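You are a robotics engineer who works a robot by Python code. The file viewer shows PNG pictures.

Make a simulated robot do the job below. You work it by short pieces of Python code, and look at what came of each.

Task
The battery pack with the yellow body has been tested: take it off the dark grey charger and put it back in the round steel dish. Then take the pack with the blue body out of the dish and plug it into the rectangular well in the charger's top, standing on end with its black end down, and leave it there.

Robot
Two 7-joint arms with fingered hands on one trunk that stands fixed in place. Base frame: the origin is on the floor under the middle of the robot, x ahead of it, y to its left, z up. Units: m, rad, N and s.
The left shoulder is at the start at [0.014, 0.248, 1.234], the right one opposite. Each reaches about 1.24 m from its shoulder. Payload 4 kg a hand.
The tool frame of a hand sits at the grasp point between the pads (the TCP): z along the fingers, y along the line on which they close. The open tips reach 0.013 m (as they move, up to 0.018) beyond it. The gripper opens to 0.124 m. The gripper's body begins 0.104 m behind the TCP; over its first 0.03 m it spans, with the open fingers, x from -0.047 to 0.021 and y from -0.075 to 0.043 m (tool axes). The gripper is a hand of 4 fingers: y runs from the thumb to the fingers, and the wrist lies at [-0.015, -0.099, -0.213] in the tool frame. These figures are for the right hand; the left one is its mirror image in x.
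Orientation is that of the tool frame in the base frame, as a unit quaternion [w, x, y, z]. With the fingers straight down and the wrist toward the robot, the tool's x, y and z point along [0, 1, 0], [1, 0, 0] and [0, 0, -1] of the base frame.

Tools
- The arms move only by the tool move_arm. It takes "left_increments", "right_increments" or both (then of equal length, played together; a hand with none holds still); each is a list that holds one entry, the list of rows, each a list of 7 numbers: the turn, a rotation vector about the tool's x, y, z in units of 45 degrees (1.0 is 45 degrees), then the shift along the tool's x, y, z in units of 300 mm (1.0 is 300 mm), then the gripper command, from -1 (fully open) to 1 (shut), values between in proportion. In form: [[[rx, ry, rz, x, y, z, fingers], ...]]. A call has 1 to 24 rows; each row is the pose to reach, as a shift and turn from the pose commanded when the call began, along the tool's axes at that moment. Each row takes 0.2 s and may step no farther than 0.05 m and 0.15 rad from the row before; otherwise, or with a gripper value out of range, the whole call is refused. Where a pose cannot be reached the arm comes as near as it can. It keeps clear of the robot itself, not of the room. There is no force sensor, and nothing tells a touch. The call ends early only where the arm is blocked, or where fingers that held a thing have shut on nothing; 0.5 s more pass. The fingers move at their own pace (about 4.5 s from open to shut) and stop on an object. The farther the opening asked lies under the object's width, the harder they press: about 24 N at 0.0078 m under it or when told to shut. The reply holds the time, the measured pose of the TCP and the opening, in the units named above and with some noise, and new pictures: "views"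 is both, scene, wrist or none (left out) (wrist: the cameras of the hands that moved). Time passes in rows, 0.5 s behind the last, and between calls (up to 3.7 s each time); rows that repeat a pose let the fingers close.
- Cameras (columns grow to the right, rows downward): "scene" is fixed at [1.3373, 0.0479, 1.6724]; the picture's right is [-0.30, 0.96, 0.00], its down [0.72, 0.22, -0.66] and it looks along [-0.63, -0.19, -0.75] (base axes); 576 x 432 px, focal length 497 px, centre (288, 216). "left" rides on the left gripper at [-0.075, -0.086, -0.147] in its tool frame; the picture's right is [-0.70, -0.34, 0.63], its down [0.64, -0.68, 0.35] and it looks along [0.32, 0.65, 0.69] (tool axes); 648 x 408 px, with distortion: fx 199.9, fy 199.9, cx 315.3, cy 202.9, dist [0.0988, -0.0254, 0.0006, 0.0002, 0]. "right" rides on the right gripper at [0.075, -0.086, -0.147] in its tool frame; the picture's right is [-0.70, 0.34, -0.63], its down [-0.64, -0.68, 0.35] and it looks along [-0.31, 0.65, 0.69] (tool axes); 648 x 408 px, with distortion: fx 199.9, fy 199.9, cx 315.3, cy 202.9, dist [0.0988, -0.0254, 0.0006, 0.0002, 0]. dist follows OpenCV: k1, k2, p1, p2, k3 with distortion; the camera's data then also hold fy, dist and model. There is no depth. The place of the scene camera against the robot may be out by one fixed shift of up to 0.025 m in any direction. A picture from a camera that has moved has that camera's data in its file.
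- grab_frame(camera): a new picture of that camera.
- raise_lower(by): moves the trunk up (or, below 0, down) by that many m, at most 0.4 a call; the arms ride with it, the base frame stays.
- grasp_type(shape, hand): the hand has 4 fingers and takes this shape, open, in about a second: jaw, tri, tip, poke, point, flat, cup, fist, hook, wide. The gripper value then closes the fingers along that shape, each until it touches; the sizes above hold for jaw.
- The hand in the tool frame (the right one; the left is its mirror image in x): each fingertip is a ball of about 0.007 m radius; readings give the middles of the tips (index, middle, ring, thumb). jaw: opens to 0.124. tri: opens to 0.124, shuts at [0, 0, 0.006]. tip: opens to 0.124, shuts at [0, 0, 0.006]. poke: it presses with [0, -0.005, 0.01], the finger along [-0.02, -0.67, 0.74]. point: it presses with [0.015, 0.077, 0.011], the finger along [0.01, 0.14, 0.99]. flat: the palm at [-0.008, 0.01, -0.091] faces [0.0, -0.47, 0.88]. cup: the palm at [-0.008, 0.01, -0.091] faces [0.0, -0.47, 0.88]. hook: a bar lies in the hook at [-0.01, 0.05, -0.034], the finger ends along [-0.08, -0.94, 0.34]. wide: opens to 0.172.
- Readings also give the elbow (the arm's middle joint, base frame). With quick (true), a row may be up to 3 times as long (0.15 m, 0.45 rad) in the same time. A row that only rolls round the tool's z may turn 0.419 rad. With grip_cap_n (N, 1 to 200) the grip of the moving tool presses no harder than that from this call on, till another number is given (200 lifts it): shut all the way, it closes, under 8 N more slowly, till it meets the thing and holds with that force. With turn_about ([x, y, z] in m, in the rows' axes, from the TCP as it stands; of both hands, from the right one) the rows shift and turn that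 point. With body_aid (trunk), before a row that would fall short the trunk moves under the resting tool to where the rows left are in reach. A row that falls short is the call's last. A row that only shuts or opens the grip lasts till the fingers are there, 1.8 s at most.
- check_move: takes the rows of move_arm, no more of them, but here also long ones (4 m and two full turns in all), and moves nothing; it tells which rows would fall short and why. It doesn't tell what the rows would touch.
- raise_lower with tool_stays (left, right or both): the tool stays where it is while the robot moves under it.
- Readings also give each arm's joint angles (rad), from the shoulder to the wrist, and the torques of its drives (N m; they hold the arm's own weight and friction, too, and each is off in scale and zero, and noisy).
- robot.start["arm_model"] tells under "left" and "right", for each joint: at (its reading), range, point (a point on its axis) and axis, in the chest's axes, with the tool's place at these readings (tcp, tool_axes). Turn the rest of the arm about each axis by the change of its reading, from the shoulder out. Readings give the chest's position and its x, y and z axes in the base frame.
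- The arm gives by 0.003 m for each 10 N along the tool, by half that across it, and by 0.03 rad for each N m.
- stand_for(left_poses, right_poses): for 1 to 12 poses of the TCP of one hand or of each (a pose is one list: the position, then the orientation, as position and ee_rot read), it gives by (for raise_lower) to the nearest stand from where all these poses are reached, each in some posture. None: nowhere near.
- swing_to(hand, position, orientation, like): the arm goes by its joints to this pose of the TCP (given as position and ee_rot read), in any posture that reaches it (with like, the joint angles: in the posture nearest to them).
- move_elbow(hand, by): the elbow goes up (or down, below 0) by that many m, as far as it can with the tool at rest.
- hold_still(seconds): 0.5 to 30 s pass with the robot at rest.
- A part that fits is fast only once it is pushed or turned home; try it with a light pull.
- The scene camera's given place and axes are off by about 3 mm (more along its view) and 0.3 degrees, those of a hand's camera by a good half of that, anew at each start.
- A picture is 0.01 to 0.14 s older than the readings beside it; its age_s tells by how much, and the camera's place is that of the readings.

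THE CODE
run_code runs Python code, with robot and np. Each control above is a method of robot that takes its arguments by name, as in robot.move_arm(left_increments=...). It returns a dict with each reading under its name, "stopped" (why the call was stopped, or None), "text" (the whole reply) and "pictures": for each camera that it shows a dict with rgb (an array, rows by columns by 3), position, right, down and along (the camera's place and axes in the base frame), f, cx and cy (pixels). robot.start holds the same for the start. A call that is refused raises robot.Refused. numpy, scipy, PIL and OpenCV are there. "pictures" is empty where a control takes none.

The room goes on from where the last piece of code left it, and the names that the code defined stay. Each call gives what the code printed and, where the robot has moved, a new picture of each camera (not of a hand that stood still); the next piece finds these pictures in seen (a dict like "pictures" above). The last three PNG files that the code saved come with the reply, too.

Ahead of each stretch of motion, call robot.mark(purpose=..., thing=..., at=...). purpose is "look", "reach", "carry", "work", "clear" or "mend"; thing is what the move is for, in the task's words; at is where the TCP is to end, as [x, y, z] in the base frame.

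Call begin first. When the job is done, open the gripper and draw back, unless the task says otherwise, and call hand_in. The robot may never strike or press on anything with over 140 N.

Request:
begin()

```text
The code runs in /workdir/runs/start0.
time_s: 0.0
left_position: [0.8143, 0.2228, 1.1809]
left_ee_rot: [0.0, 0.707, 0.708, -0.001]
left_finger_gap: 0.1235
left_shape: jaw
left_fingertips: [[-0.0081, 0.0687, 0.0056], [0.0088, 0.0692, 0.0048], [0.0249, 0.0696, 0.0003], [0.0001, -0.069, 0.0015]]
left_joint angles: [1.403, 0.698, -0.967, 1.703, 0.969, -1.632, 0.791]
left_joint torques: [59.95, 0.35, 13.52, 0.02, 0.0, 0.82, 0.29]
left_elbow: [0.4307, 0.5591, 1.1767]
right_position: [0.6572, -0.3076, 1.2262]
right_ee_rot: [-0.001, 0.707, 0.707, 0.0]
right_finger_gap: 0.1238
right_shape: jaw
right_fingertips: [[0.0077, 0.0689, 0.0048], [-0.009, 0.0693, 0.0051], [-0.026, 0.0706, -0.0004], [0.0001, -0.0687, 0.001]]
right_joint angles: [1.33, 0.951, -0.775, 2.053, -2.005, 1.775, -2.29]
right_joint torques: [40.86, 5.96, 21.93, -2.42, -0.18, -0.32, 0.0]
right_elbow: [0.3338, -0.6583, 1.1774]
trunk travel left (down, up): [-0.39, 0.088]
chest position: [-0.0196, -0.0004, 1.2322]
chest axes: [[0.9997, 0.0002, -0.025], [-0.0002, 1.0, 0.0007], [0.025, -0.0007, 0.9997]]
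at 0 s; pictures: scene, right, left
```

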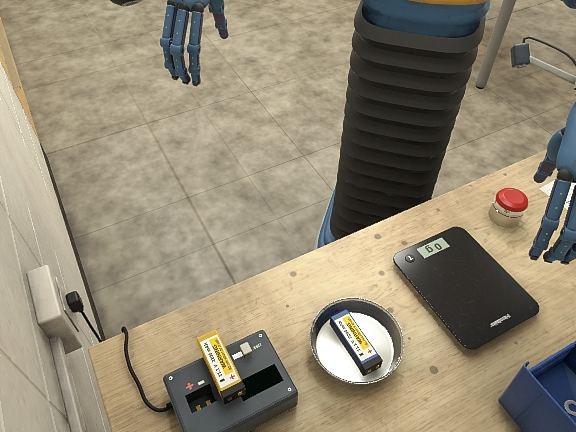

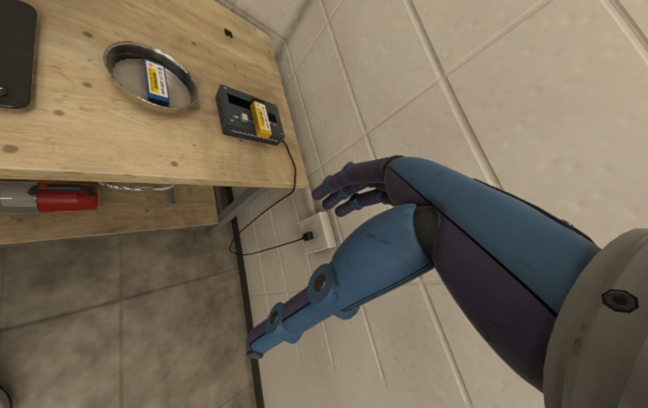

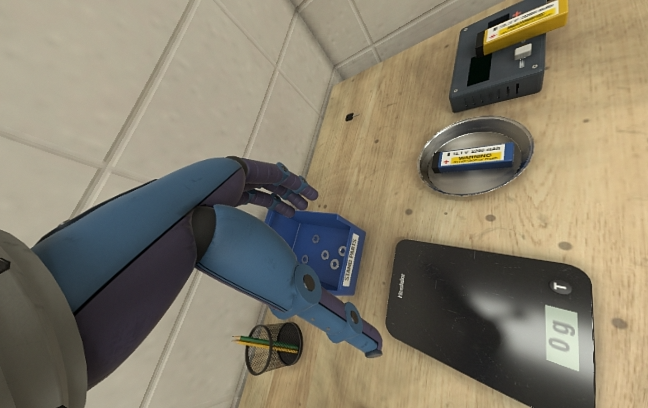

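```python
from PIL import Image
import cv2, json
S=robot.start
print(S.keys())
for k,p in S['pictures'].items():
    print(k,{a:(b if a!='rgb' else b.shape) for a,b in p.items()})
print(S['arm_model'])
def crop(p,box,s,name):
    im=Image.fromarray(np.asarray(p['rgb']).astype(np.uint8)).crop(box)
    im=im.resize((int(im.width*s),int(im.height*s)),Image.BICUBIC); im.save(name)
crop(S['pictures']['scene'],(150,280,420,432),5,'a.png')
crop(S['pictures']['right'],(90,20,310,170),6,'b.png')
crop(S['pictures']['left'],(400,0,600,210),5,'c.png')
```

```text
dict_keys(['stopped', 'text', 'time_s', 'left_position', 'left_ee_rot', 'left_finger_gap', 'left_shape', 'left_fingertips', 'left_joint angles', 'left_joint torques', 'left_elbow', 'right_position', 'right_ee_rot', 'right_finger_gap', 'right_shape', 'right_fingertips', 'right_joint angles', 'right_joint torques', 'right_elbow', 'trunk travel left (down, up)', 'chest position', 'chest axes', 'pictures', 'arm_model'])
scene {'position': array([1.3373, 0.0479, 1.6724]), 'right': array([-0.2961,  0.9552,  0.    ]), 'down': array([ 0.72  ,  0.2232, -0.6571]), 'along': array([-0.6277, -0.1946, -0.7538]), 'f': 497.4, 'cx': 288.0, 'cy': 216.0, 'age_s': 0.105, 'rgb': (432, 576, 3)}
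right {'position': array([ 0.5717, -0.2324,  1.372 ]), 'right': array([ 0.34  , -0.6962,  0.6321]), 'down': array([-0.6816, -0.6456, -0.3445]), 'along': array([ 0.6479, -0.3137, -0.6941]), 'f': 199.9, 'cx': 315.3, 'cy': 202.9, 'fy': 199.9, 'dist': array([ 0.0988, -0.0254,  0.0006,  0.0002,  0.    ]), 'model': 'radial', 'age_s': 0.042, 'rgb': (408, 648, 3)}
left {'position': array([0.7295, 0.1491, 1.326 ]), 'right': array([-0.3365, -0.696 , -0.6343]), 'down': array([-0.6817,  0.6447, -0.3458]), 'along': array([ 0.6497,  0.316 , -0.6915]), 'f': 199.9, 'cx': 315.3, 'cy': 202.9, 'fy': 199.9, 'dist': array([ 0.0988, -0.0254,  0.0006,  0.0002,  0.    ]), 'model': 'radial', 'age_s': 0.027, 'rgb': (408, 648, 3)}
{'left': {'at': [1.4029, 0.69883, -0.96761, 1.70309, 0.96796, -1.63223, 0.79133], 'range': [[-1.15192, 2.96706], [-0.40143, 2.56563], [-2.56563, 2.56563], [0.03491, 2.51327], [-2.86234, 2.86234], [-2.00713, 2.00713], [-3.00197, 3.00197]], 'point': [[0.0337, 0.1636, 0.0018], [0.0337, 0.2489, 0.0018], [0.1516, 0.3493, -0.0177], [0.4491, 0.5604, -0.0457], [0.5577, 0.4717, 0.0269], [0.7241, 0.2401, 0.1857], [0.7584, 0.2401, 0.1428]], 'axis': [[0.0, -1.0, 0.0007], [0.1621, 0.0007, 0.9868], [-0.7555, -0.6432, 0.1246], [0.2266, -0.435, -0.8715], [-0.5097, 0.7095, -0.4867], [-0.5552, -0.7033, -0.4439], [-0.6247, 0.0003, 0.7809]], 'slides': [False, False, False, False, False, False, False], 'tcp': [0.8293, 0.225, -0.0245], 'tool_axes': [[-0.0003, 1.0, -0.0007], [0.9996, 0.0003, 0.029], [0.029, -0.0006, -0.9996]]}, 'right': {'at': [1.32994, 0.95086, -0.77562, 2.05251, -2.00486, 1.7743, -2.28917], 'range': [[-1.15192, 2.96706], [-0.40143, 2.56563], [-2.56563, 2.56563], [0.03491, 2.51327], [-2.86234, 2.86234], [-2.00713, 2.00713], [-3.00197, 3.00197]], 'point': [[0.0337, -0.1619, 0.0021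], [0.0337, -0.2472, 0.0021], [0.1218, -0.3742, -0.0189], [0.3538, -0.6556, -0.0476], [0.4423, -0.5617, 0.0434], [0.5654, -0.3208, 0.2261], [0.5997, -0.3208, 0.1831]], 'axis': [[0.0, -1.0, 0.0007], [-0.2336, -0.0007, -0.9723], [0.5649, -0.814, -0.1351], [-0.4015, -0.4142, 0.8168], [0.3771, 0.738, 0.5596], [-0.5884, 0.6575, -0.4706], [0.6242, -0.0005, -0.7812]], 'slides': [False, False, False, False, False, False, False], 'tcp': [0.6704, -0.306, 0.0158], 'tool_axes': [[-0.0003, 1.0, -0.0009], [0.9996, 0.0004, 0.0284], [0.0284, -0.0009, -0.9996]]}}
at 0 s; pictures: a.png, b.png, c.png
```

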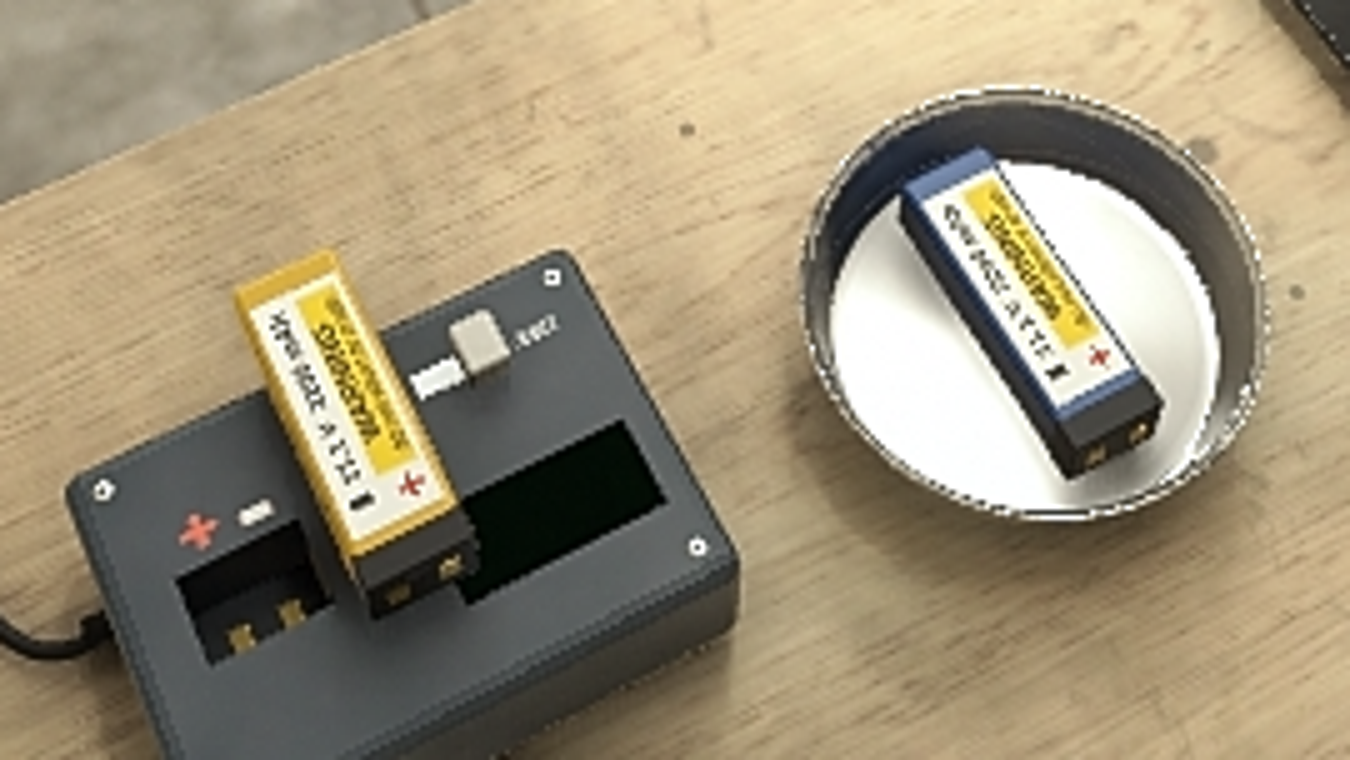

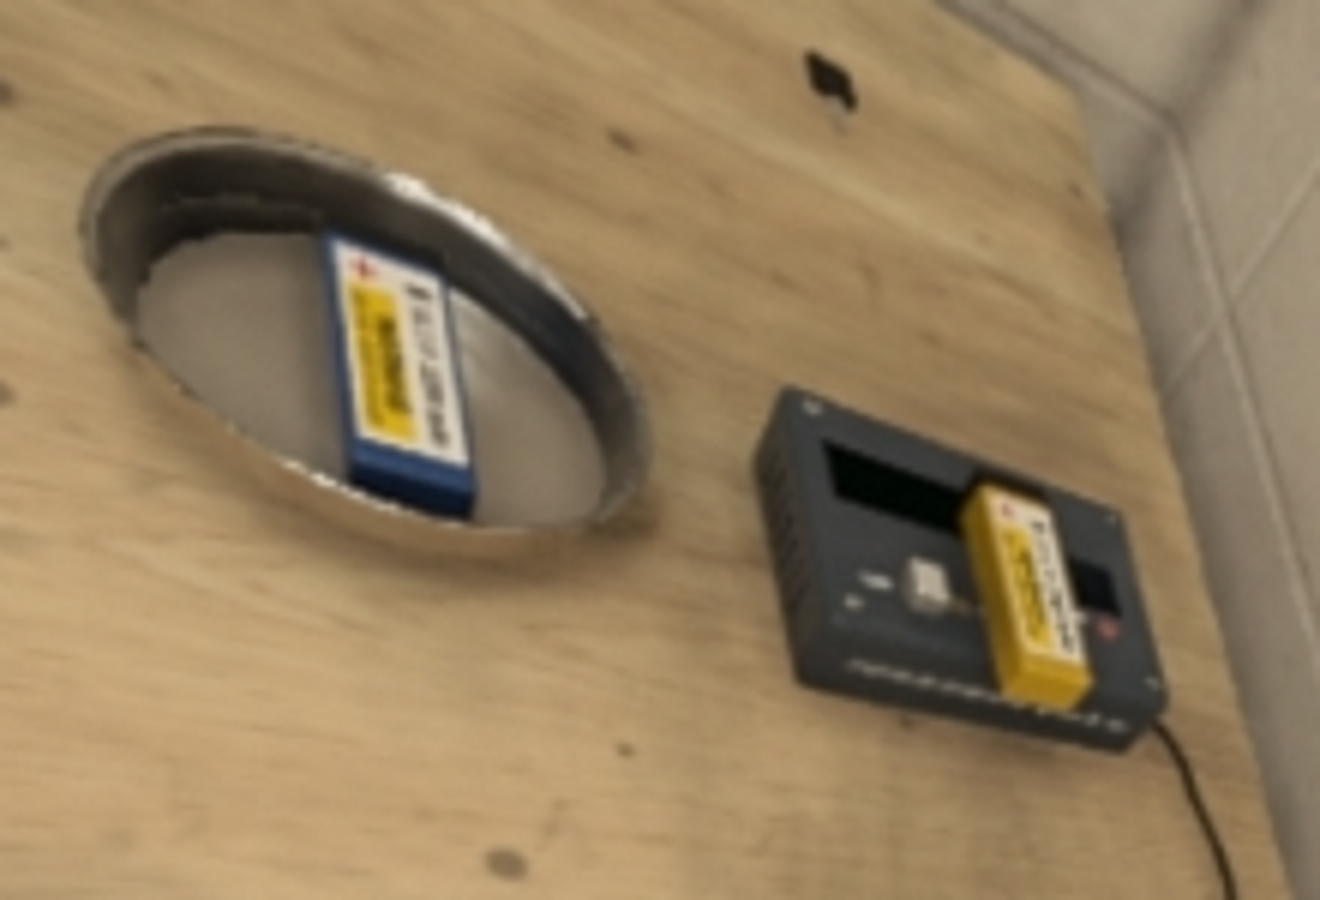

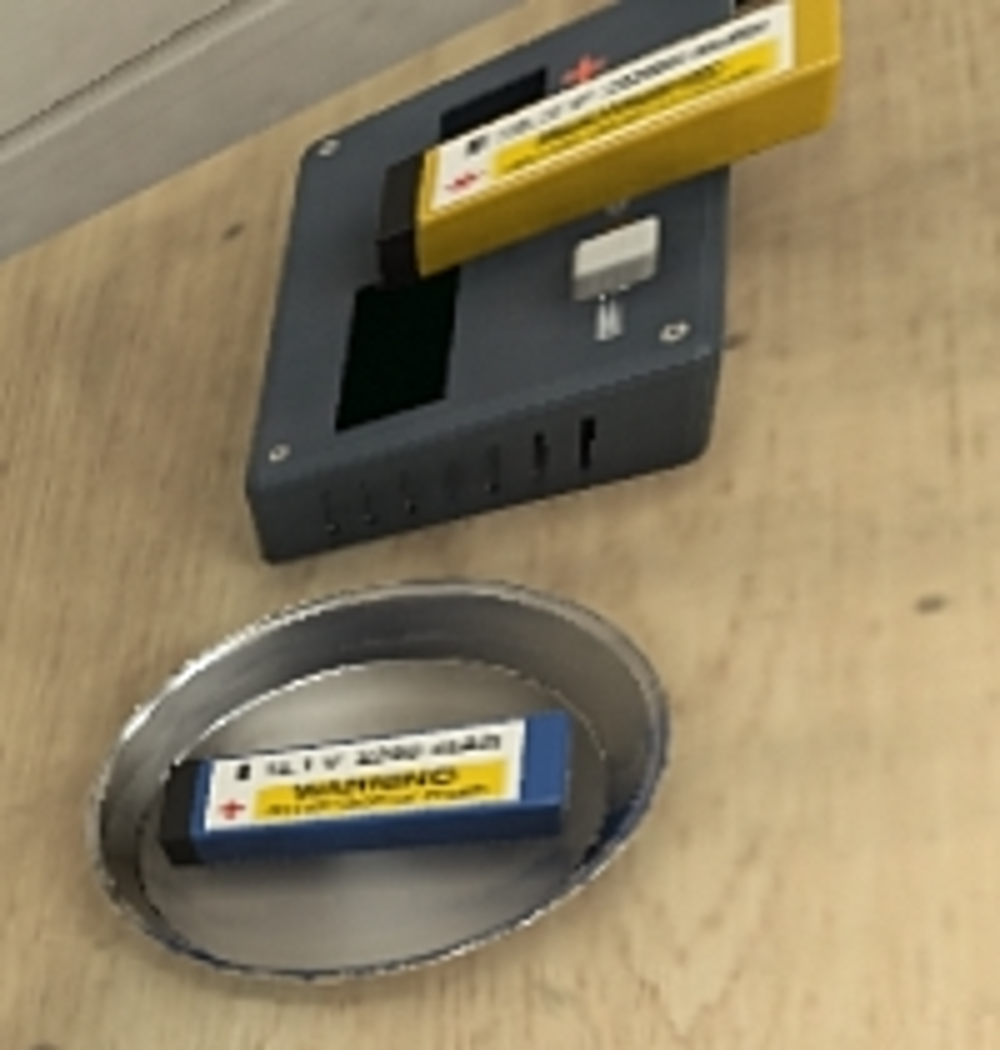

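```python
def ray(p,u,v):
    if 'dist' in p:
        K=np.array([[p['f'],0,p['cx']],[0,p.get('fy',p['f']),p['cy']],[0,0,1.]])
        x,y=cv2.undistortPointsIter(np.array([[[u,v]]],float),K,np.array(p['dist'],float),None,None,(3,100,1e-9))[0,0]
    else:
        x=(u-p['cx'])/p['f'];y=(v-p['cy'])/p['f']
    d=x*np.array(p['right'])+y*np.array(p['down'])+np.array(p['along'])
    return np.array(p['position'],float),d/np.linalg.norm(d)
def proj(p,X):
    X=np.atleast_2d(X)-np.array(p['position'])
    c=np.stack([X@p['right'],X@p['down'],X@p['along']],1)
    x=c[:,0]/c[:,2];y=c[:,1]/c[:,2]
    if 'dist' in p:
        k1,k2,p1,p2,k3=p['dist'];r2=x*x+y*y
        g=1+k1*r2+k2*r2**2+k3*r2**3
        x,y=x*g+2*p1*x*y+p2*(r2+2*x*x),y*g+p1*(r2+2*y*y)+2*p2*x*y
    return np.stack([x*p['f']+p['cx'],y*p.get('fy',p['f'])+p['cy']],1)
def tri(obs):
    A=np.zeros((3,3));b=np.zeros(3)
    for p,u,v in obs:
        o,d=ray(p,u,v);M=np.eye(3)-np.outer(d,d);A+=M;b+=M@o
    X=np.linalg.solve(A,b)
    return X,[np.round(proj(p,X)[0]-[u,v],1) for p,u,v in obs]
def onz(p,u,v,z):
    o,d=ray(p,u,v);return o+d*(z-o[2])/d[2]
P=S['pictures'];sc,rc,lc=P['scene'],P['right'],P['left']
A=lambda u,v:(sc,150+u/5-.5,280+v/5-.5)
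B=lambda u,v:(rc,90+u/6-.5,20+v/6-.5)
C=lambda u,v:(lc,400+u/5-.5,v/5-.5)
np.set_printoptions(precision=4,suppress=True,linewidth=160)
pts={'screw far+y':[A(697,547),B(812,406),C(279,453)],
'screw near+y':[A(552,277),B(853,601),C(675,331)],
'screw near-y':[A(103,490),B(1153,683)],
'screw far-y':[B(1110,519),C(328,148)],
'plus chg':[A(198,531),B(1107,629),C(583,70)],
'plus yel':[A(412,485),B(1008,511),C(463,182)],
'minus yel':[A(361,500),B(1039,527),C(480,145)],
'plus blue':[A(1099,357),B(363,268),C(231,809)],
'minus blue':[A(1057,373),B(419,294),C(242,772)],
'blue top near +y':[A(985,148),B(352,455),C(568,797)],
'blue top near -y':[A(903,185),B(472,482),C(568,712)],
'yel top near +y':[A(330,250),B(1026,676),C(842,55)],
}
for k,o in pts.items():
    print(k,*tri(o)); 
    if len(o)==3: print('     hands only',*tri(o[1:]))
```

```text
screw far+y [ 1.0543 -0.0432  0.9461] [array([-3.1, -3.4]), array([0.6, 0.4]), array([-4.3,  3.6])]
     hands only [ 1.0446 -0.0459  0.9553] [array([ 0.3, -0.2]), array([0.2, 0.5])]
screw near+y [ 0.9834 -0.1129  0.9469] [array([-2.2, -3.3]), array([0.5, 0.4]), array([-6.3,  4.3])]
     hands only [ 0.9755 -0.1141  0.9558] [array([ 0.2, -0.1]), array([0.2, 0.4])]
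screw near-y [ 1.0929 -0.2165  0.9418] [array([-0.7, -0.1]), array([-0.3, -0.2])]
screw far-y [ 1.148  -0.1492  0.9545] [array([ 0.4, -0.3]), array([0.3, 0.7])]
plus chg [ 1.0931 -0.1864  0.9461] [array([-2.1, -3.7]), array([0.6, 0.3]), array([-5.3,  4.9])]
     hands only [ 1.0824 -0.1859  0.9555] [array([ 0.3, -0.2]), array([0.2, 0.7])]
plus yel [ 1.0702 -0.1252  0.9706] [array([-2.7, -3.7]), array([0.4, 0.4]), array([-5.3,  4.5])]
     hands only [ 1.0603 -0.1262  0.9793] [array([ 0.2, -0.1]), array([0.1, 0.4])]
minus yel [ 1.0785 -0.1379  0.9702] [array([-2.6, -3.9]), array([0.3, 0.5]), array([-5.5,  4.5])]
     hands only [ 1.0681 -0.1385  0.9792] [array([ 0.1, -0.1]), array([0. , 0.2])]
plus blue [0.9523 0.0599 0.9322] [array([-3. , -2.7]), array([1.3, 0.7]), array([-4.2,  2.7])]
     hands only [0.9445 0.0553 0.942 ] [array([ 0.6, -0.2]), array([0.3, 0.6])]
minus blue [0.9616 0.048  0.9319] [array([-3.2, -2.7]), array([1.2, 0.5]), array([-4.1,  2.9])]
     hands only [0.9539 0.0435 0.9412] [array([ 0.7, -0.3]), array([0.4, 0.7])]
blue top near +y [0.8869 0.0075 0.9323] [array([-3. , -3.4]), array([1.5, 0.6]), array([-7.1,  3.8])]
     hands only [0.8798 0.0034 0.9431] [array([ 0.8, -0.3]), array([0.5, 0.9])]
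blue top near -y [ 0.9095 -0.014   0.933 ] [array([-2. , -3.1]), array([1.1, 1. ]), array([-6.5,  2.9])]
     hands only [ 0.9022 -0.0167  0.9434] [array([ 0.2, -0.1]), array([0.1, 0.2])]
yel top near +y [ 1.0049 -0.1793  0.9672] [array([-2.7, -3.6]), array([ 0.5, -0.2]), array([-6.3,  6.1])]
     hands only [ 0.9974 -0.1801  0.975 ] [array([ 0.6, -0.4]), array([0.5, 1.3])]
at 0 s; pictures: none, as the robot has not moved
```

```python
from scipy.optimize import least_squares
from scipy.spatial.transform import Rotation as Rot
def adj(p,dp,dr=(0,0,0)):
    q=dict(p);R=Rot.from_rotvec(dr).as_matrix()
    q['position']=np.array(p['position'])+dp
    for k in('right','down','along'):q[k]=R@np.array(p[k])
    return q
def res(x):
    cams={id(sc):adj(sc,x[:3],x[3:6]),id(rc):adj(rc,x[6:9],x[9:12]),id(lc):adj(lc,x[12:15],x[15:18])}
    r=[]
    for k,o in pts.items():
        if 'top' in k: continue
        oo=[(cams[id(p)],u,v) for p,u,v in o]
        X,_=tri(oo)
        for p,u,v in oo:r+=list((proj(p,X)[0]-[u,v])/0.3)
    r+=list(x[:3]/.015)+list(x[3:6]/.005)+list(x[6:9]/.002)+list(x[9:12]/.004)+list(x[12:15]/.002)+list(x[15:18]/.004)
    return np.array(r)
sol=least_squares(res,np.zeros(18),x_scale=.01);print(sol.x.reshape(-1,3),sol.cost)
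x=sol.x
sc2,rc2,lc2=adj(sc,x[:3],x[3:6]),adj(rc,x[6:9],x[9:12]),adj(lc,x[12:15],x[15:18])
cams={id(sc):sc2,id(rc):rc2,id(lc):lc2}
for k,o in pts.items(): print(k,*tri([(cams[id(p)],u,v) for p,u,v in o]))
def avg(cam,n=8):
    fs=[robot.grab_frame(camera=cam)['pictures'][cam] for i in range(n)]
    q=dict(fs[-1]);q['rgb']=np.mean([f['rgb'].astype(float) for f in fs],0)
    for k in('position','right','down','along'):q[k]=np.mean([f[k] for f in fs],0)
    return q
s0=avg('scene');r0=avg('right');l0=avg('left')
for p,q in((r0,rc),(l0,lc)): print([p[k]-q[k] for k in('position','right','down','along')])
crop(s0,(155,320,305,432),9,'a.png')
crop(s0,(0,0,576,432),2.5,'b.png')
crop(r0,(0,0,400,280),3.5,'c.png')
```

```text
[[-0.0137 -0.0109 -0.0049]
 [ 0.0007  0.0014 -0.0015]
 [ 0.0002 -0.0005 -0.    ]
 [-0.0005 -0.002  -0.0019]
 [ 0.0001  0.0007  0.0001]
 [-0.0004  0.0012  0.0029]] 4.801335230406442
screw far+y [ 1.0476 -0.0461  0.9532] [array([-0.1,  0. ]), array([-0.1, -0.1]), array([ 0., -0.])]
screw near+y [ 0.9782 -0.1149  0.9537] [array([ 0.1, -0. ]), array([-0. ,  0.1]), array([-0.1, -0.1])]
screw near-y [ 1.0828 -0.2197  0.9525] [array([ 0.1, -0. ]), array([0.1, 0. ])]
screw far-y [ 1.1528 -0.1502  0.9517] [array([ 0.1, -0.1]), array([0.1, 0.3])]
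plus chg [ 1.0862 -0.1872  0.9532] [array([0.1, 0. ]), array([ 0.1, -0. ]), array([0.1, 0.1])]
plus yel [ 1.0637 -0.1269  0.9773] [array([-0.1, -0. ]), array([-0.2,  0. ]), array([-0.1, -0.2])]
minus yel [ 1.0719 -0.1394  0.9769] [array([-0.1, -0.1]), array([-0.2,  0.1]), array([-0.2, -0.2])]
plus blue [0.9469 0.0554 0.9398] [array([ 0.1, -0. ]), array([0.1, 0.1]), array([0., 0.])]
minus blue [0.956  0.0437 0.9394] [array([-0.1,  0. ]), array([ 0.1, -0.1]), array([0.1, 0.1])]
blue top near +y [0.8829 0.0038 0.9394] [array([-0.3, -0.6]), array([0.6, 0.2]), array([-1.2,  0.7])]
blue top near -y [ 0.9052 -0.0174  0.9401] [array([ 0.6, -0.3]), array([0.3, 0.6]), array([-0.7, -0.4])]
yel top near +y [ 0.9997 -0.1804  0.9736] [array([-0.7, -0.1]), array([ 0.1, -0.5]), array([0.3, 1. ])]
[array([0., 0., 0.]), array([-0.,  0.,  0.]), array([0., 0., 0.]), array([0., 0., 0.])]
[array([-0.,  0.,  0.]), array([0., 0., 0.]), array([-0.,  0., -0.]), array([0., 0., 0.])]
at 0 s; pictures: a.png, b.png, c.png
```

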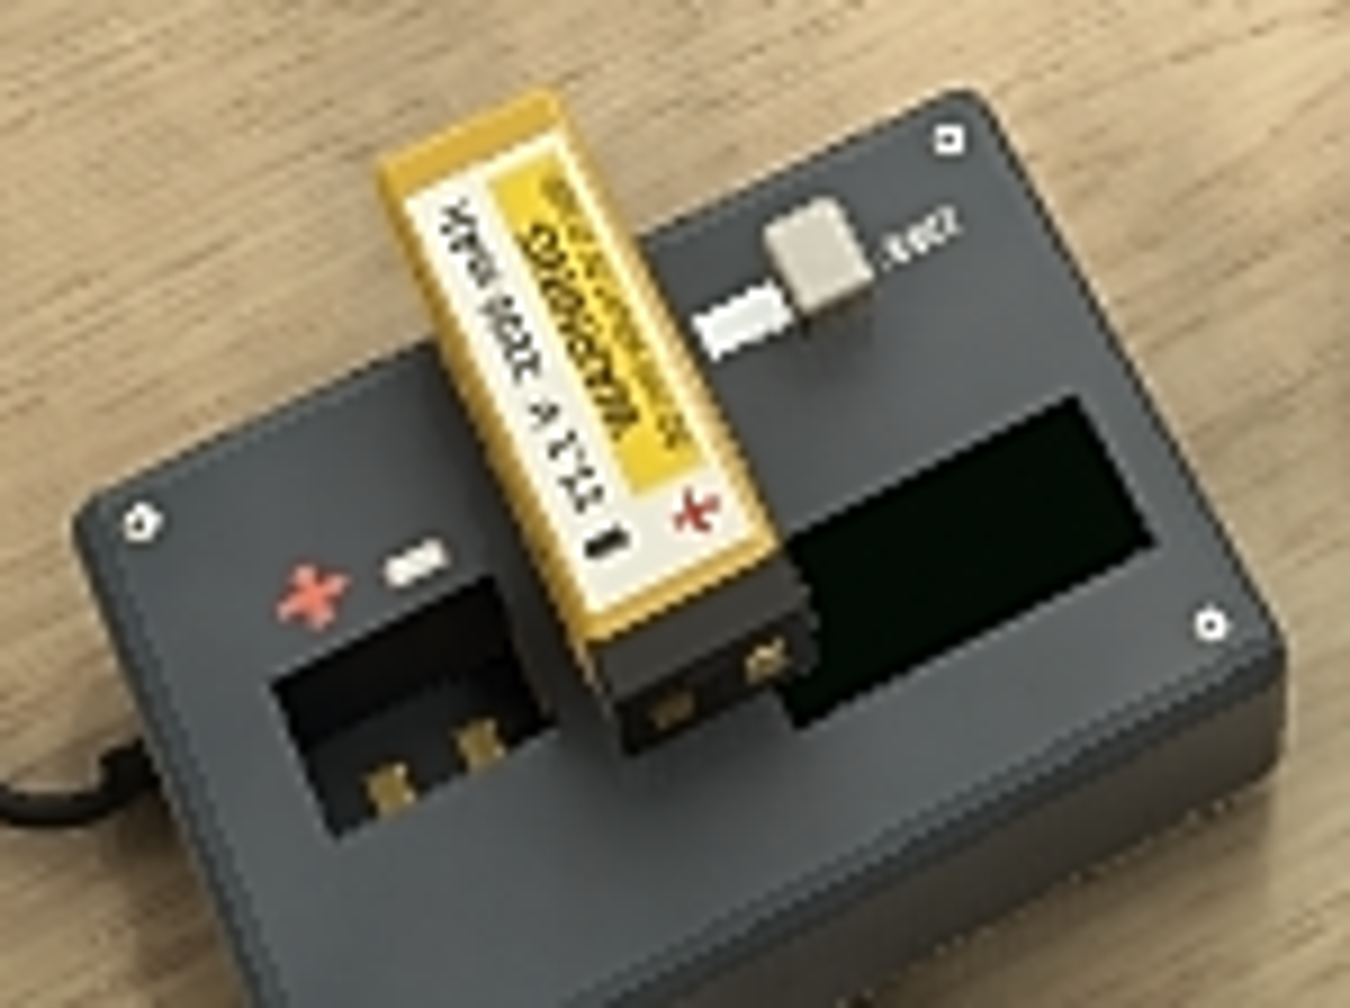

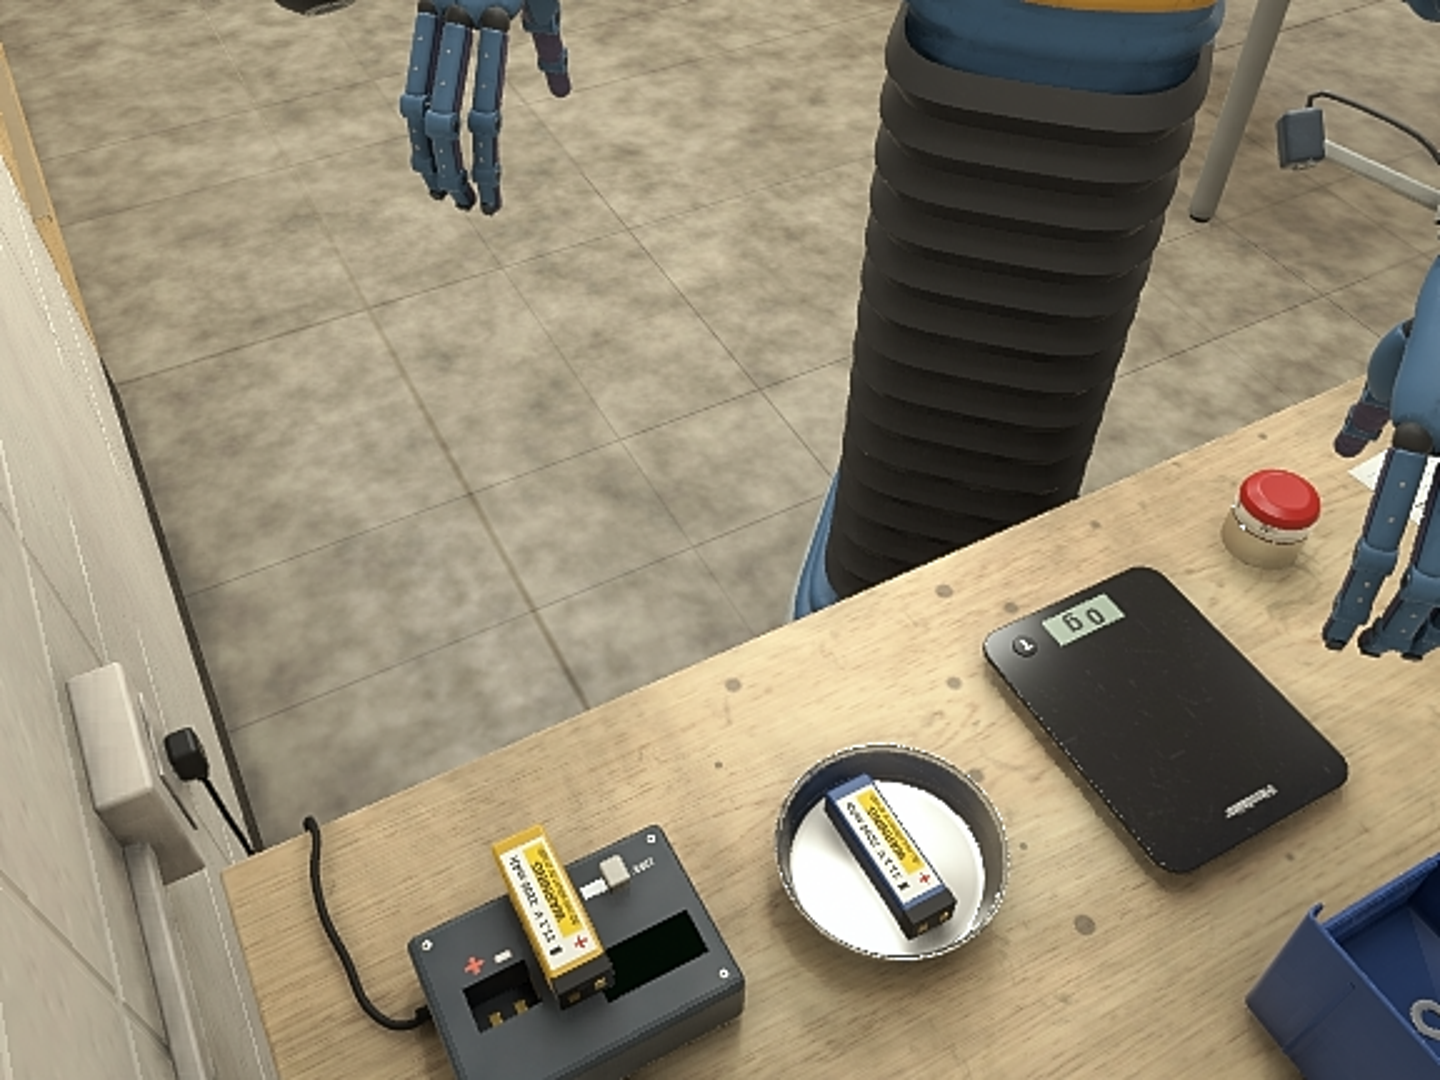

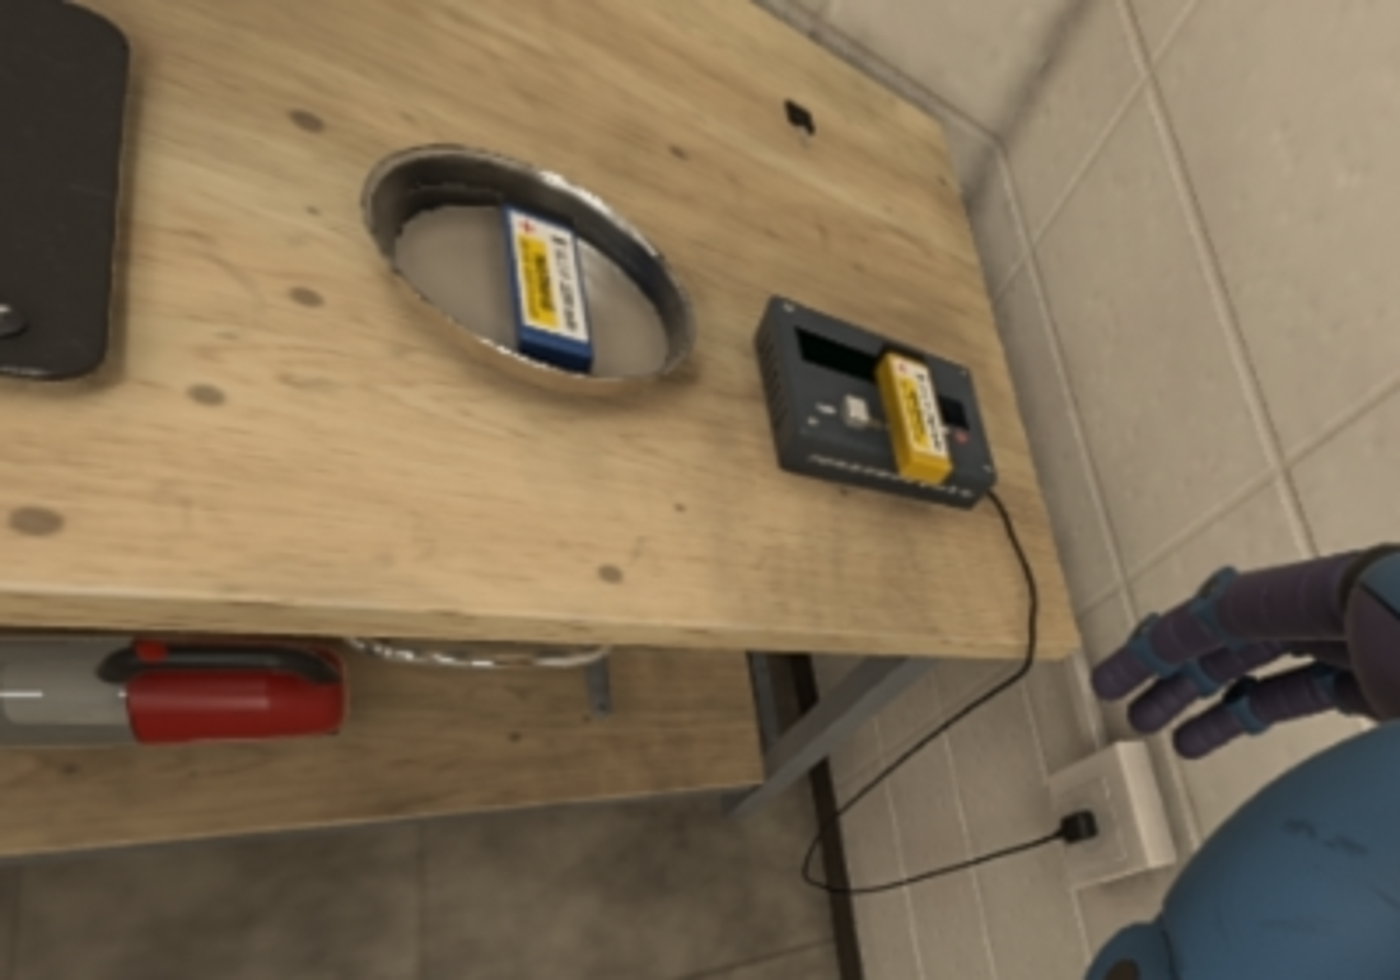

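```python
SX=sol.x.copy()
def fixs(p):return adj(p,SX[:3],SX[3:6])
s0=fixs(s0);r0=adj(r0,SX[6:9],SX[9:12]);l0=adj(l0,SX[12:15],SX[15:18])
th=np.radians(45)
ea=np.array([np.cos(th),np.sin(th),0]);eb=np.array([-np.sin(th),np.cos(th),0]);ez=np.array([0,0,1.])
T=lambda X:np.array([X@ea,X@eb,X[2]])
W=lambda a,b,z:a*ea+b*eb+z*ez
A9=lambda u,v:(s0,155+u/9-.5,320+v/9-.5)
A2=lambda u,v:(s0,u/2.5-.5,v/2.5-.5)
B3=lambda u,v:(r0,u/3.5-.5,v/3.5-.5)
for k,o in pts.items(): print(k,T(tri([(cams[id(p)],u,v) for p,u,v in o])[0]))
for n,uv in dict(w1=(268,685),w2=(490,573),w3=(557,724),w4=(334,840)).items(): print(n,T(onz(*A9(*uv),.953)))
for n,uv in dict(y1=(376,165),y2=(550,84),y3=(812,606),y4=(613,703)).items(): print(n,T(onz(*A9(*uv),.977)))
print('button',T(onz(*A9(820,250),.962)))
for n,o in {'tablecorner':[A2(222,873),B3(1078,638)],'knot':[A2(733,685),B3(611,574)],'knot2':[A2(944,591),B3(36,521)],'knot3':[A2(1084,925),B3(307,121)],'plug':[A2(185,750),B3(1078,826)],'sock':[A2(120,663),B3(1048,778)]}.items():
    X,e=tri(o);print(n,X,T(X),e)
for n,uv in dict(farcorner=(940,122),faredge=(755,0)).items(): print(n,T(onz(*B3(*uv),.914)))
for uv in [(250,820),(100,370)]: print('wall floor',T(onz(*A2(*uv),0)))
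for uv in [(860,970),(810,760)]: print('wall floor r',T(onz(*B3(*uv),0)))
def ortho(p,z,a0,a1,b0,b1,s=4000):
    aa,bb=np.meshgrid(np.arange(a1,a0,-1/s),np.arange(b1,b0,-1/s),indexing='ij')
    X=aa[...,None]*ea+bb[...,None]*eb+z*ez
    uv=proj(p,X.reshape(-1,3)).reshape(aa.shape+(2,)).astype(np.float32)
    return cv2.remap(np.asarray(p['rgb']).astype(np.uint8),uv[...,0],uv[...,1],cv2.INTER_CUBIC)
# dish rim
rim={'s':[(s0,)+A(*q)[1:] for q in[(803,280),(1010,88),(1268,310),(1060,520),(880,440),(870,140),(1200,160),(1220,450)]],
'l':[(l0,)+C(*q)[1:] for q in[(85,830),(320,981),(670,730),(440,580),(190,662),(570,890)]],
'r':[(r0,)+B(*q)[1:] for q in[(82,220),(220,127),(650,450),(520,533),(420,185),(300,470)]]}
def rr(x):return [np.hypot(*(T(onz(*o,x[2]))[:2]-x[:2]))-x[3] for v in rim.values() for o in v]
d=least_squares(rr,[.67,-.63,.95,.08]);print('dish',d.x,np.round(d.fun,4))
for n,uv in dict(b1=(903,185),b2=(985,148),b3=(1162,400),b4=(1076,447)).items(): print(n,T(onz(s0,*A(*uv)[1:],.9395)))
Image.fromarray(np.hstack([ortho(p,.9395,.57,.77,-.73,-.53,3000) for p in(s0,l0)])).save('a.png')
```

```text
screw far+y [ 0.7082 -0.7734  0.9532]
screw near+y [ 0.6105 -0.773   0.9537]
screw near-y [ 0.6103 -0.921   0.9525]
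screw far-y [ 0.7089 -0.9214  0.9517]
plus chg [ 0.6357 -0.9004  0.9532]
plus yel [ 0.6624 -0.8419  0.9773]
minus yel [ 0.6594 -0.8565  0.9769]
plus blue [ 0.7087 -0.6303  0.9398]
minus blue [ 0.7069 -0.6451  0.9394]
blue top near +y [ 0.627  -0.6217  0.9394]
blue top near -y [ 0.6278 -0.6524  0.9401]
yel top near +y [ 0.5793 -0.8344  0.9736]
w1 [ 0.646  -0.9119  0.953 ]
w2 [ 0.6455 -0.8734  0.953 ]
w3 [ 0.6736 -0.8732  0.953 ]
w4 [ 0.6742 -0.9113  0.953 ]
y1 [ 0.5812 -0.8651  0.977 ]
y2 [ 0.5808 -0.8334  0.977 ]
y3 [ 0.6847 -0.8317  0.977 ]
y4 [ 0.6843 -0.8655  0.977 ]
button [ 0.623  -0.8031  0.962 ]
tablecorner [ 1.061  -0.3868  0.9024] [ 0.4768 -1.0238  0.9024] [array([1.2, 0.3]), array([0.5, 0.2])]
knot [ 0.8166 -0.109   0.9015] [ 0.5003 -0.6545  0.9015] [array([ 0.2, -0.1]), array([0.2, 0.1])]
knot2 [0.6819 0.0246 0.9022] [ 0.4995 -0.4648  0.9022] [array([ 0.2, -0.1]), array([0.6, 0.2])]
knot3 [0.9285 0.1608 0.9018] [ 0.7703 -0.5428  0.9018] [array([ 0.1, -0.1]), array([0.2, 0.1])]
plug [ 0.9491 -0.5178  0.8179] [ 0.305  -1.0372  0.8179] [array([1.5, 0.6]), array([0.8, 0.3])]
sock [ 0.9385 -0.4816  0.9086] [ 0.323  -1.0042  0.9086] [array([32.1,  9.4]), array([17.5,  3.2])]
farcorner [ 1.095  -1.0113  0.914 ]
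faredge [ 1.0999 -0.8234  0.914 ]
wall floor [-0.1653 -1.1051  0.    ]
wall floor [-1.318  -1.1237  0.    ]
wall floor r [ 0.2194 -1.1282  0.    ]
wall floor r [ 0.6291 -1.0965  0.    ]
dish [ 0.681  -0.6367  0.9431  0.0744] [-0.0004  0.0003 -0.0009  0.0011 -0.002  -0.0004  0.0009 -0.0001  0.0004  0.0006 -0.0001 -0.0001  0.0008 -0.0011 -0.0011  0.0001  0.0004  0.0012 -0.0002
  0.0004]
b1 [ 0.6274 -0.6533  0.9395]
b2 [ 0.6283 -0.6219  0.9395]
b3 [ 0.7296 -0.6211  0.9395]
b4 [ 0.73   -0.6532  0.9395]
at 0 s; pictures: a.png
```

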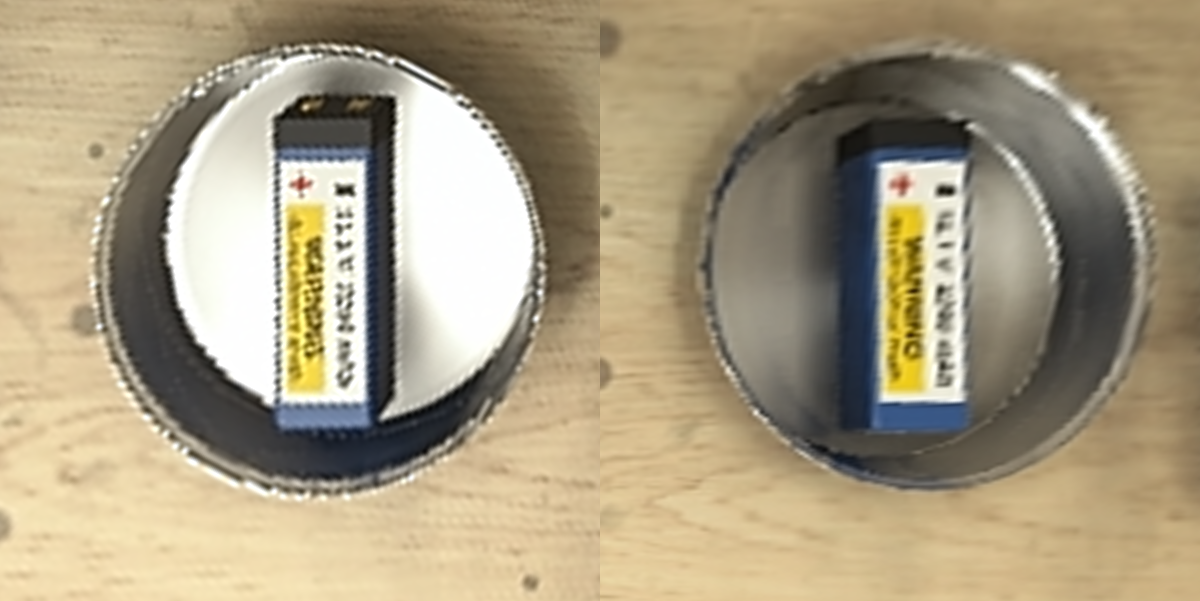

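```python
def o2uv(p,u,v,z,a1,b1,s):
    return (p,*proj(p,W(a1-v/s,b1-u/s,z))[0])
fl=[o2uv(s0,u,v,.9395,.77,-.53,3000) for u,v in[(166,240),(200,345),(260,402),(420,405),(490,355),(190,150)]]+[o2uv(l0,u-600,v,.9395,.77,-.53,3000) for u,v in[(1060,270),(1020,165),(1035,370),(960,440),(900,456)]]
d2=least_squares(lambda x:[np.hypot(*(T(onz(*o,x[2]))[:2]-x[:2]))-x[3] for o in fl],[.68,-.637,.91,.06]);print('floor',d2.x,d2.fun)
def Rm(y,z):
    y=np.array(y,float);z=np.array(z,float);z/=np.linalg.norm(z);y-=z*(y@z);y/=np.linalg.norm(y)
    return np.stack([np.cross(y,z),y,z],1)
def quat(R):
    q=Rot.from_matrix(R).as_quat();return [q[3],*q[:3]]
def q2R(q):return Rot.from_quat([*q[1:],q[0]]).as_matrix()
pose=lambda p,R:[float(v) for v in (*p,*quat(R))]
sd=lambda d:np.sin(np.radians(d));cd=lambda d:np.cos(np.radians(d))
for ph in(0,15,30,45):
    Rl=Rm(-eb,-ez*cd(ph)+ea*sd(ph))
    r=robot.stand_for(left_poses=[pose(W(.642,-.849,.97),Rl),pose(W(.69,-.637,.93),Rl)])
    print('L',ph,r['text'])
    Rp=Rm(eb,-ez*cd(ph)+ea*sd(ph));Ri=Rm(-eb,ea*cd(ph)-ez*sd(ph))
    r=robot.stand_for(right_poses=[pose(W(.655,-.637,.93),Rp),pose(W(.657,-.8925,1.01),Ri),pose(W(.657,-.8925,1.06),Ri)])
    print('R',ph,r['text'])
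    r=robot.stand_for(left_poses=[pose(W(.655,-.637,.93),Rp),pose(W(.657,-.8925,1.01),Ri),pose(W(.657,-.8925,1.06),Ri)])
    print('L blue',ph,r['text'])
```

```text
floor [ 0.6807 -0.6375  0.9157  0.0628] [-0.     -0.0004  0.0005 -0.0011 -0.0002  0.     -0.      0.0001  0.0001  0.0007  0.0004]
L 0 by: None
R 0 by: None
L blue 0 by: None
L 15 by: None
R 15 by: -0.3
L blue 15 by: None
L 30 by: None
R 30 by: -0.3
L blue 30 by: None
L 45 by: -0.2
R 45 by: -0.3
L blue 45 by: None
at 0 s; pictures: scene
```

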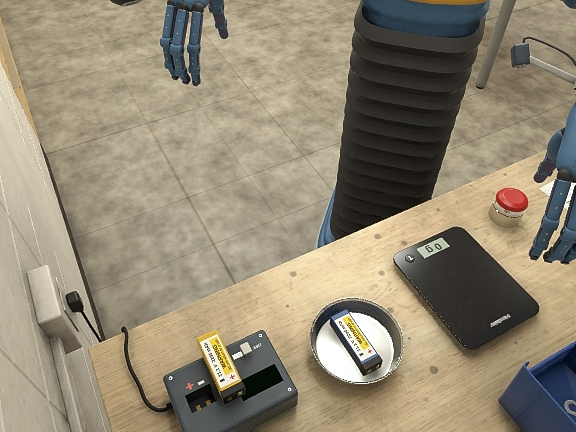

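```python
AM=S['arm_model']
class Arm:
    def __init__(s,h):
        m=AM[h];s.h=h;s.at=np.array(m['at']);s.rng=np.array(m['range']);s.pt=np.array(m['point']);s.ax=np.array(m['axis']);s.ax/=np.linalg.norm(s.ax,axis=1)[:,None]
        s.tcp=np.array(m['tcp']);s.R=Rot.from_matrix(np.array(m['tool_axes']).T).as_matrix()
        s.K=[np.array([[0,-a[2],a[1]],[a[2],0,-a[0]],[-a[1],a[0],0]]) for a in s.ax]
    def fk(s,q,ch):
        R=ch[1].copy();t=ch[0].copy();ps=[];xs=[]
        for i in range(7):
            ps.append(R@s.pt[i]+t);xs.append(R@s.ax[i])
            d=q[i]-s.at[i];K=s.K[i];Ri=np.eye(3)+np.sin(d)*K+(1-np.cos(d))*K@K
            t=t+R@(s.pt[i]-Ri@s.pt[i]);R=R@Ri
        return R@s.tcp+t,R@s.R,np.array(ps),np.array(xs)
    def ik(s,p,Rt,q0,ch,it=80,mg=.03):
        q=np.array(q0,float)
        for k in range(it):
            P_,R,ps,xs=s.fk(q,ch)
            e=np.r_[p-P_,.3*Rot.from_matrix(Rt@R.T).as_rotvec()]
            if np.linalg.norm(e)<2e-4:break
            J=np.vstack([np.cross(xs,P_-ps).T,.3*xs.T])
            for _ in range(2):
                dq=J.T@np.linalg.solve(J@J.T+1e-4*np.eye(6),e)
                bl=((q<=s.rng[:,0]+mg+1e-6)&(dq<0))|((q>=s.rng[:,1]-mg-1e-6)&(dq>0))
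                if not bl.any():break
                J[:,bl]=0
            dq*=min(1,.4/(np.abs(dq).max()+1e-9))
            q=np.clip(q+dq,s.rng[:,0]+mg,s.rng[:,1]-mg)
        return q,np.linalg.norm(e)
    def margin(s,q):return np.minimum(q-s.rng[:,0],s.rng[:,1]-q).min()
    def all(s,p,Rt,ch,n=20):
        rg=np.random.default_rng(0);out=[];best=9
        for i in range(n):
            q0=rg.uniform(s.rng[:,0],s.rng[:,1]);q0[:4]=s.at[:4]+rg.normal(0,.5,4)
            q,e=s.ik(p,Rt,q0,ch);best=min(best,e)
            if e<1e-3:out.append(q)
        out.sort(key=lambda q:-s.margin(q))
        return out,best
AL,AR=Arm('left'),Arm('right')
chest=lambda r:(np.array(r['chest position']),np.array(r['chest axes']).T)
ch0=chest(S)
print(AR.fk(S['right_joint angles'],ch0)[:2],S['right_position'])
def show(n,arm,p,R,ch=ch0):
    o,b=arm.all(p,R,ch)
    st=robot.stand_for(**{arm.h+'_poses':[pose(p,R)]})['text']
    print(n,st,len(o),round(b,3),np.round(o[0],2) if o else '',np.round(T(arm.fk(o[0],ch)[2][3]),2) if o else '')
for ph in(15,30,45):
    Rl=Rm(-eb,-ez*cd(ph)+ea*sd(ph));Rp=Rm(eb,-ez*cd(ph)+ea*sd(ph));Ri=Rm(-eb,ea*cd(ph)-ez*sd(ph))
    print(ph)
    show('L yel',AL,W(.642,-.849,.97),Rl);show('L dish',AL,W(.69,-.637,.93),Rl)
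    show('R yel',AR,W(.642,-.849,.97),Rl);show('R dish',AR,W(.69,-.637,.93),Rl)
    show('R pick',AR,W(.655,-.637,.93),Rp);show('R ins',AR,W(.657,-.8925,1.01),Ri)
    show('L pick',AL,W(.655,-.637,.93),Rp);show('L ins',AL,W(.657,-.8925,1.01),Ri)
```

```text
(array([ 0.6508, -0.3065,  1.2313]), array([[-0.001 ,  1.    ,  0.0038],
       [ 1.    ,  0.001 , -0.001 ],
       [-0.001 ,  0.0038, -1.    ]])) [0.6572, -0.3076, 1.2262]
15
L yel by: None 0 0.005  
L dish by: -0.2 15 0.0 [ 1.4   0.4  -1.43  1.27  1.07 -0.95  0.08] [ 0.65 -0.06  1.14]
R yel by: -0.2 17 0.0 [ 1.59  0.3  -1.73  0.91 -2.13  1.15 -1.48] [ 0.11 -0.63  1.23]
R dish by: -0.2 18 0.0 [ 1.64  0.19 -1.88  1.2  -2.13  1.29 -1.08] [ 0.16 -0.59  1.25]
R pick by: -0.2 16 0.0 [ 1.56  0.18 -1.77  0.74 -0.74  1.39  1.13] [ 0.16 -0.59  1.21]
R ins by: -0.3 8 0.0 [ 0.98  0.37 -0.7   1.14  0.17 -0.52  2.02] [ 0.01 -0.6   0.97]
L pick by: -0.3 12 0.0 [ 1.59 -0.18 -2.07  0.45 -1.48  1.96 -0.15] [ 0.46 -0.28  1.22]
L ins by: None 0 0.006  
30
L yel by: None 14 0.0 [ 1.5  -0.17 -1.53  0.5   1.02 -0.82 -0.11] [ 0.46 -0.28  1.19]
L dish by: -0.1 14 0.0 [ 1.4   0.4  -1.49  1.37  0.76 -1.    0.2 ] [ 0.65 -0.06  1.14]
R yel by: -0.2 17 0.0 [ 1.25  0.36 -1.06  1.09  0.51 -1.18  1.63] [ 0.06 -0.63  1.08]
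R dish by: -0.1 17 0.0 [ 1.63  0.28 -1.88  1.35  0.82 -1.14  2.33] [ 0.12 -0.62  1.24]
R pick by: -0.3 15 0.0 [ 1.47  0.33 -1.57  0.97 -0.86  1.18  1.05] [ 0.09 -0.63  1.17]
R ins by: -0.3 13 0.0 [ 1.28  0.5  -1.25  1.12  0.44 -0.66  2.15] [ 0.   -0.66  1.1 ]
L pick by: -0.3 7 0.0 [ 1.62 -0.17 -2.14  0.62 -1.57  1.92  0.08] [ 0.46 -0.28  1.23]
L ins by: None 0 0.006  
45
L yel by: -0.2 13 0.0 [ 1.47 -0.15 -1.56  0.63  0.65 -0.87  0.07] [ 0.46 -0.27  1.17]
L dish by: 0.0 10 0.0 [ 1.41  0.38 -1.58  1.43  0.48 -1.07  0.3 ] [ 0.64 -0.07  1.14]
R yel by: -0.3 14 0.0 [ 1.14  0.42 -0.97  1.2   0.41 -0.99  1.8 ] [ 0.02 -0.63  1.04]
R dish by: 0.0 16 0.0 [ 1.12  0.34 -1.19  1.46  0.25 -1.22  2.15] [ 0.05 -0.61  1.02]
R pick by: -0.3 17 0.0 [ 1.46  0.43 -1.63  1.12 -0.69  0.94  0.81] [ 0.05 -0.66  1.17]
R ins by: -0.2 14 0.0 [ 1.23  0.39 -0.98  1.05  0.49 -0.95  1.71] [ 0.05 -0.63  1.08]
L pick by: -0.3 9 0.0 [ 1.66 -0.23 -2.36  0.69  1.61 -1.87 -2.88] [ 0.44 -0.29  1.24]
L ins by: None 0 0.012
at 0 s; pictures: scene
```

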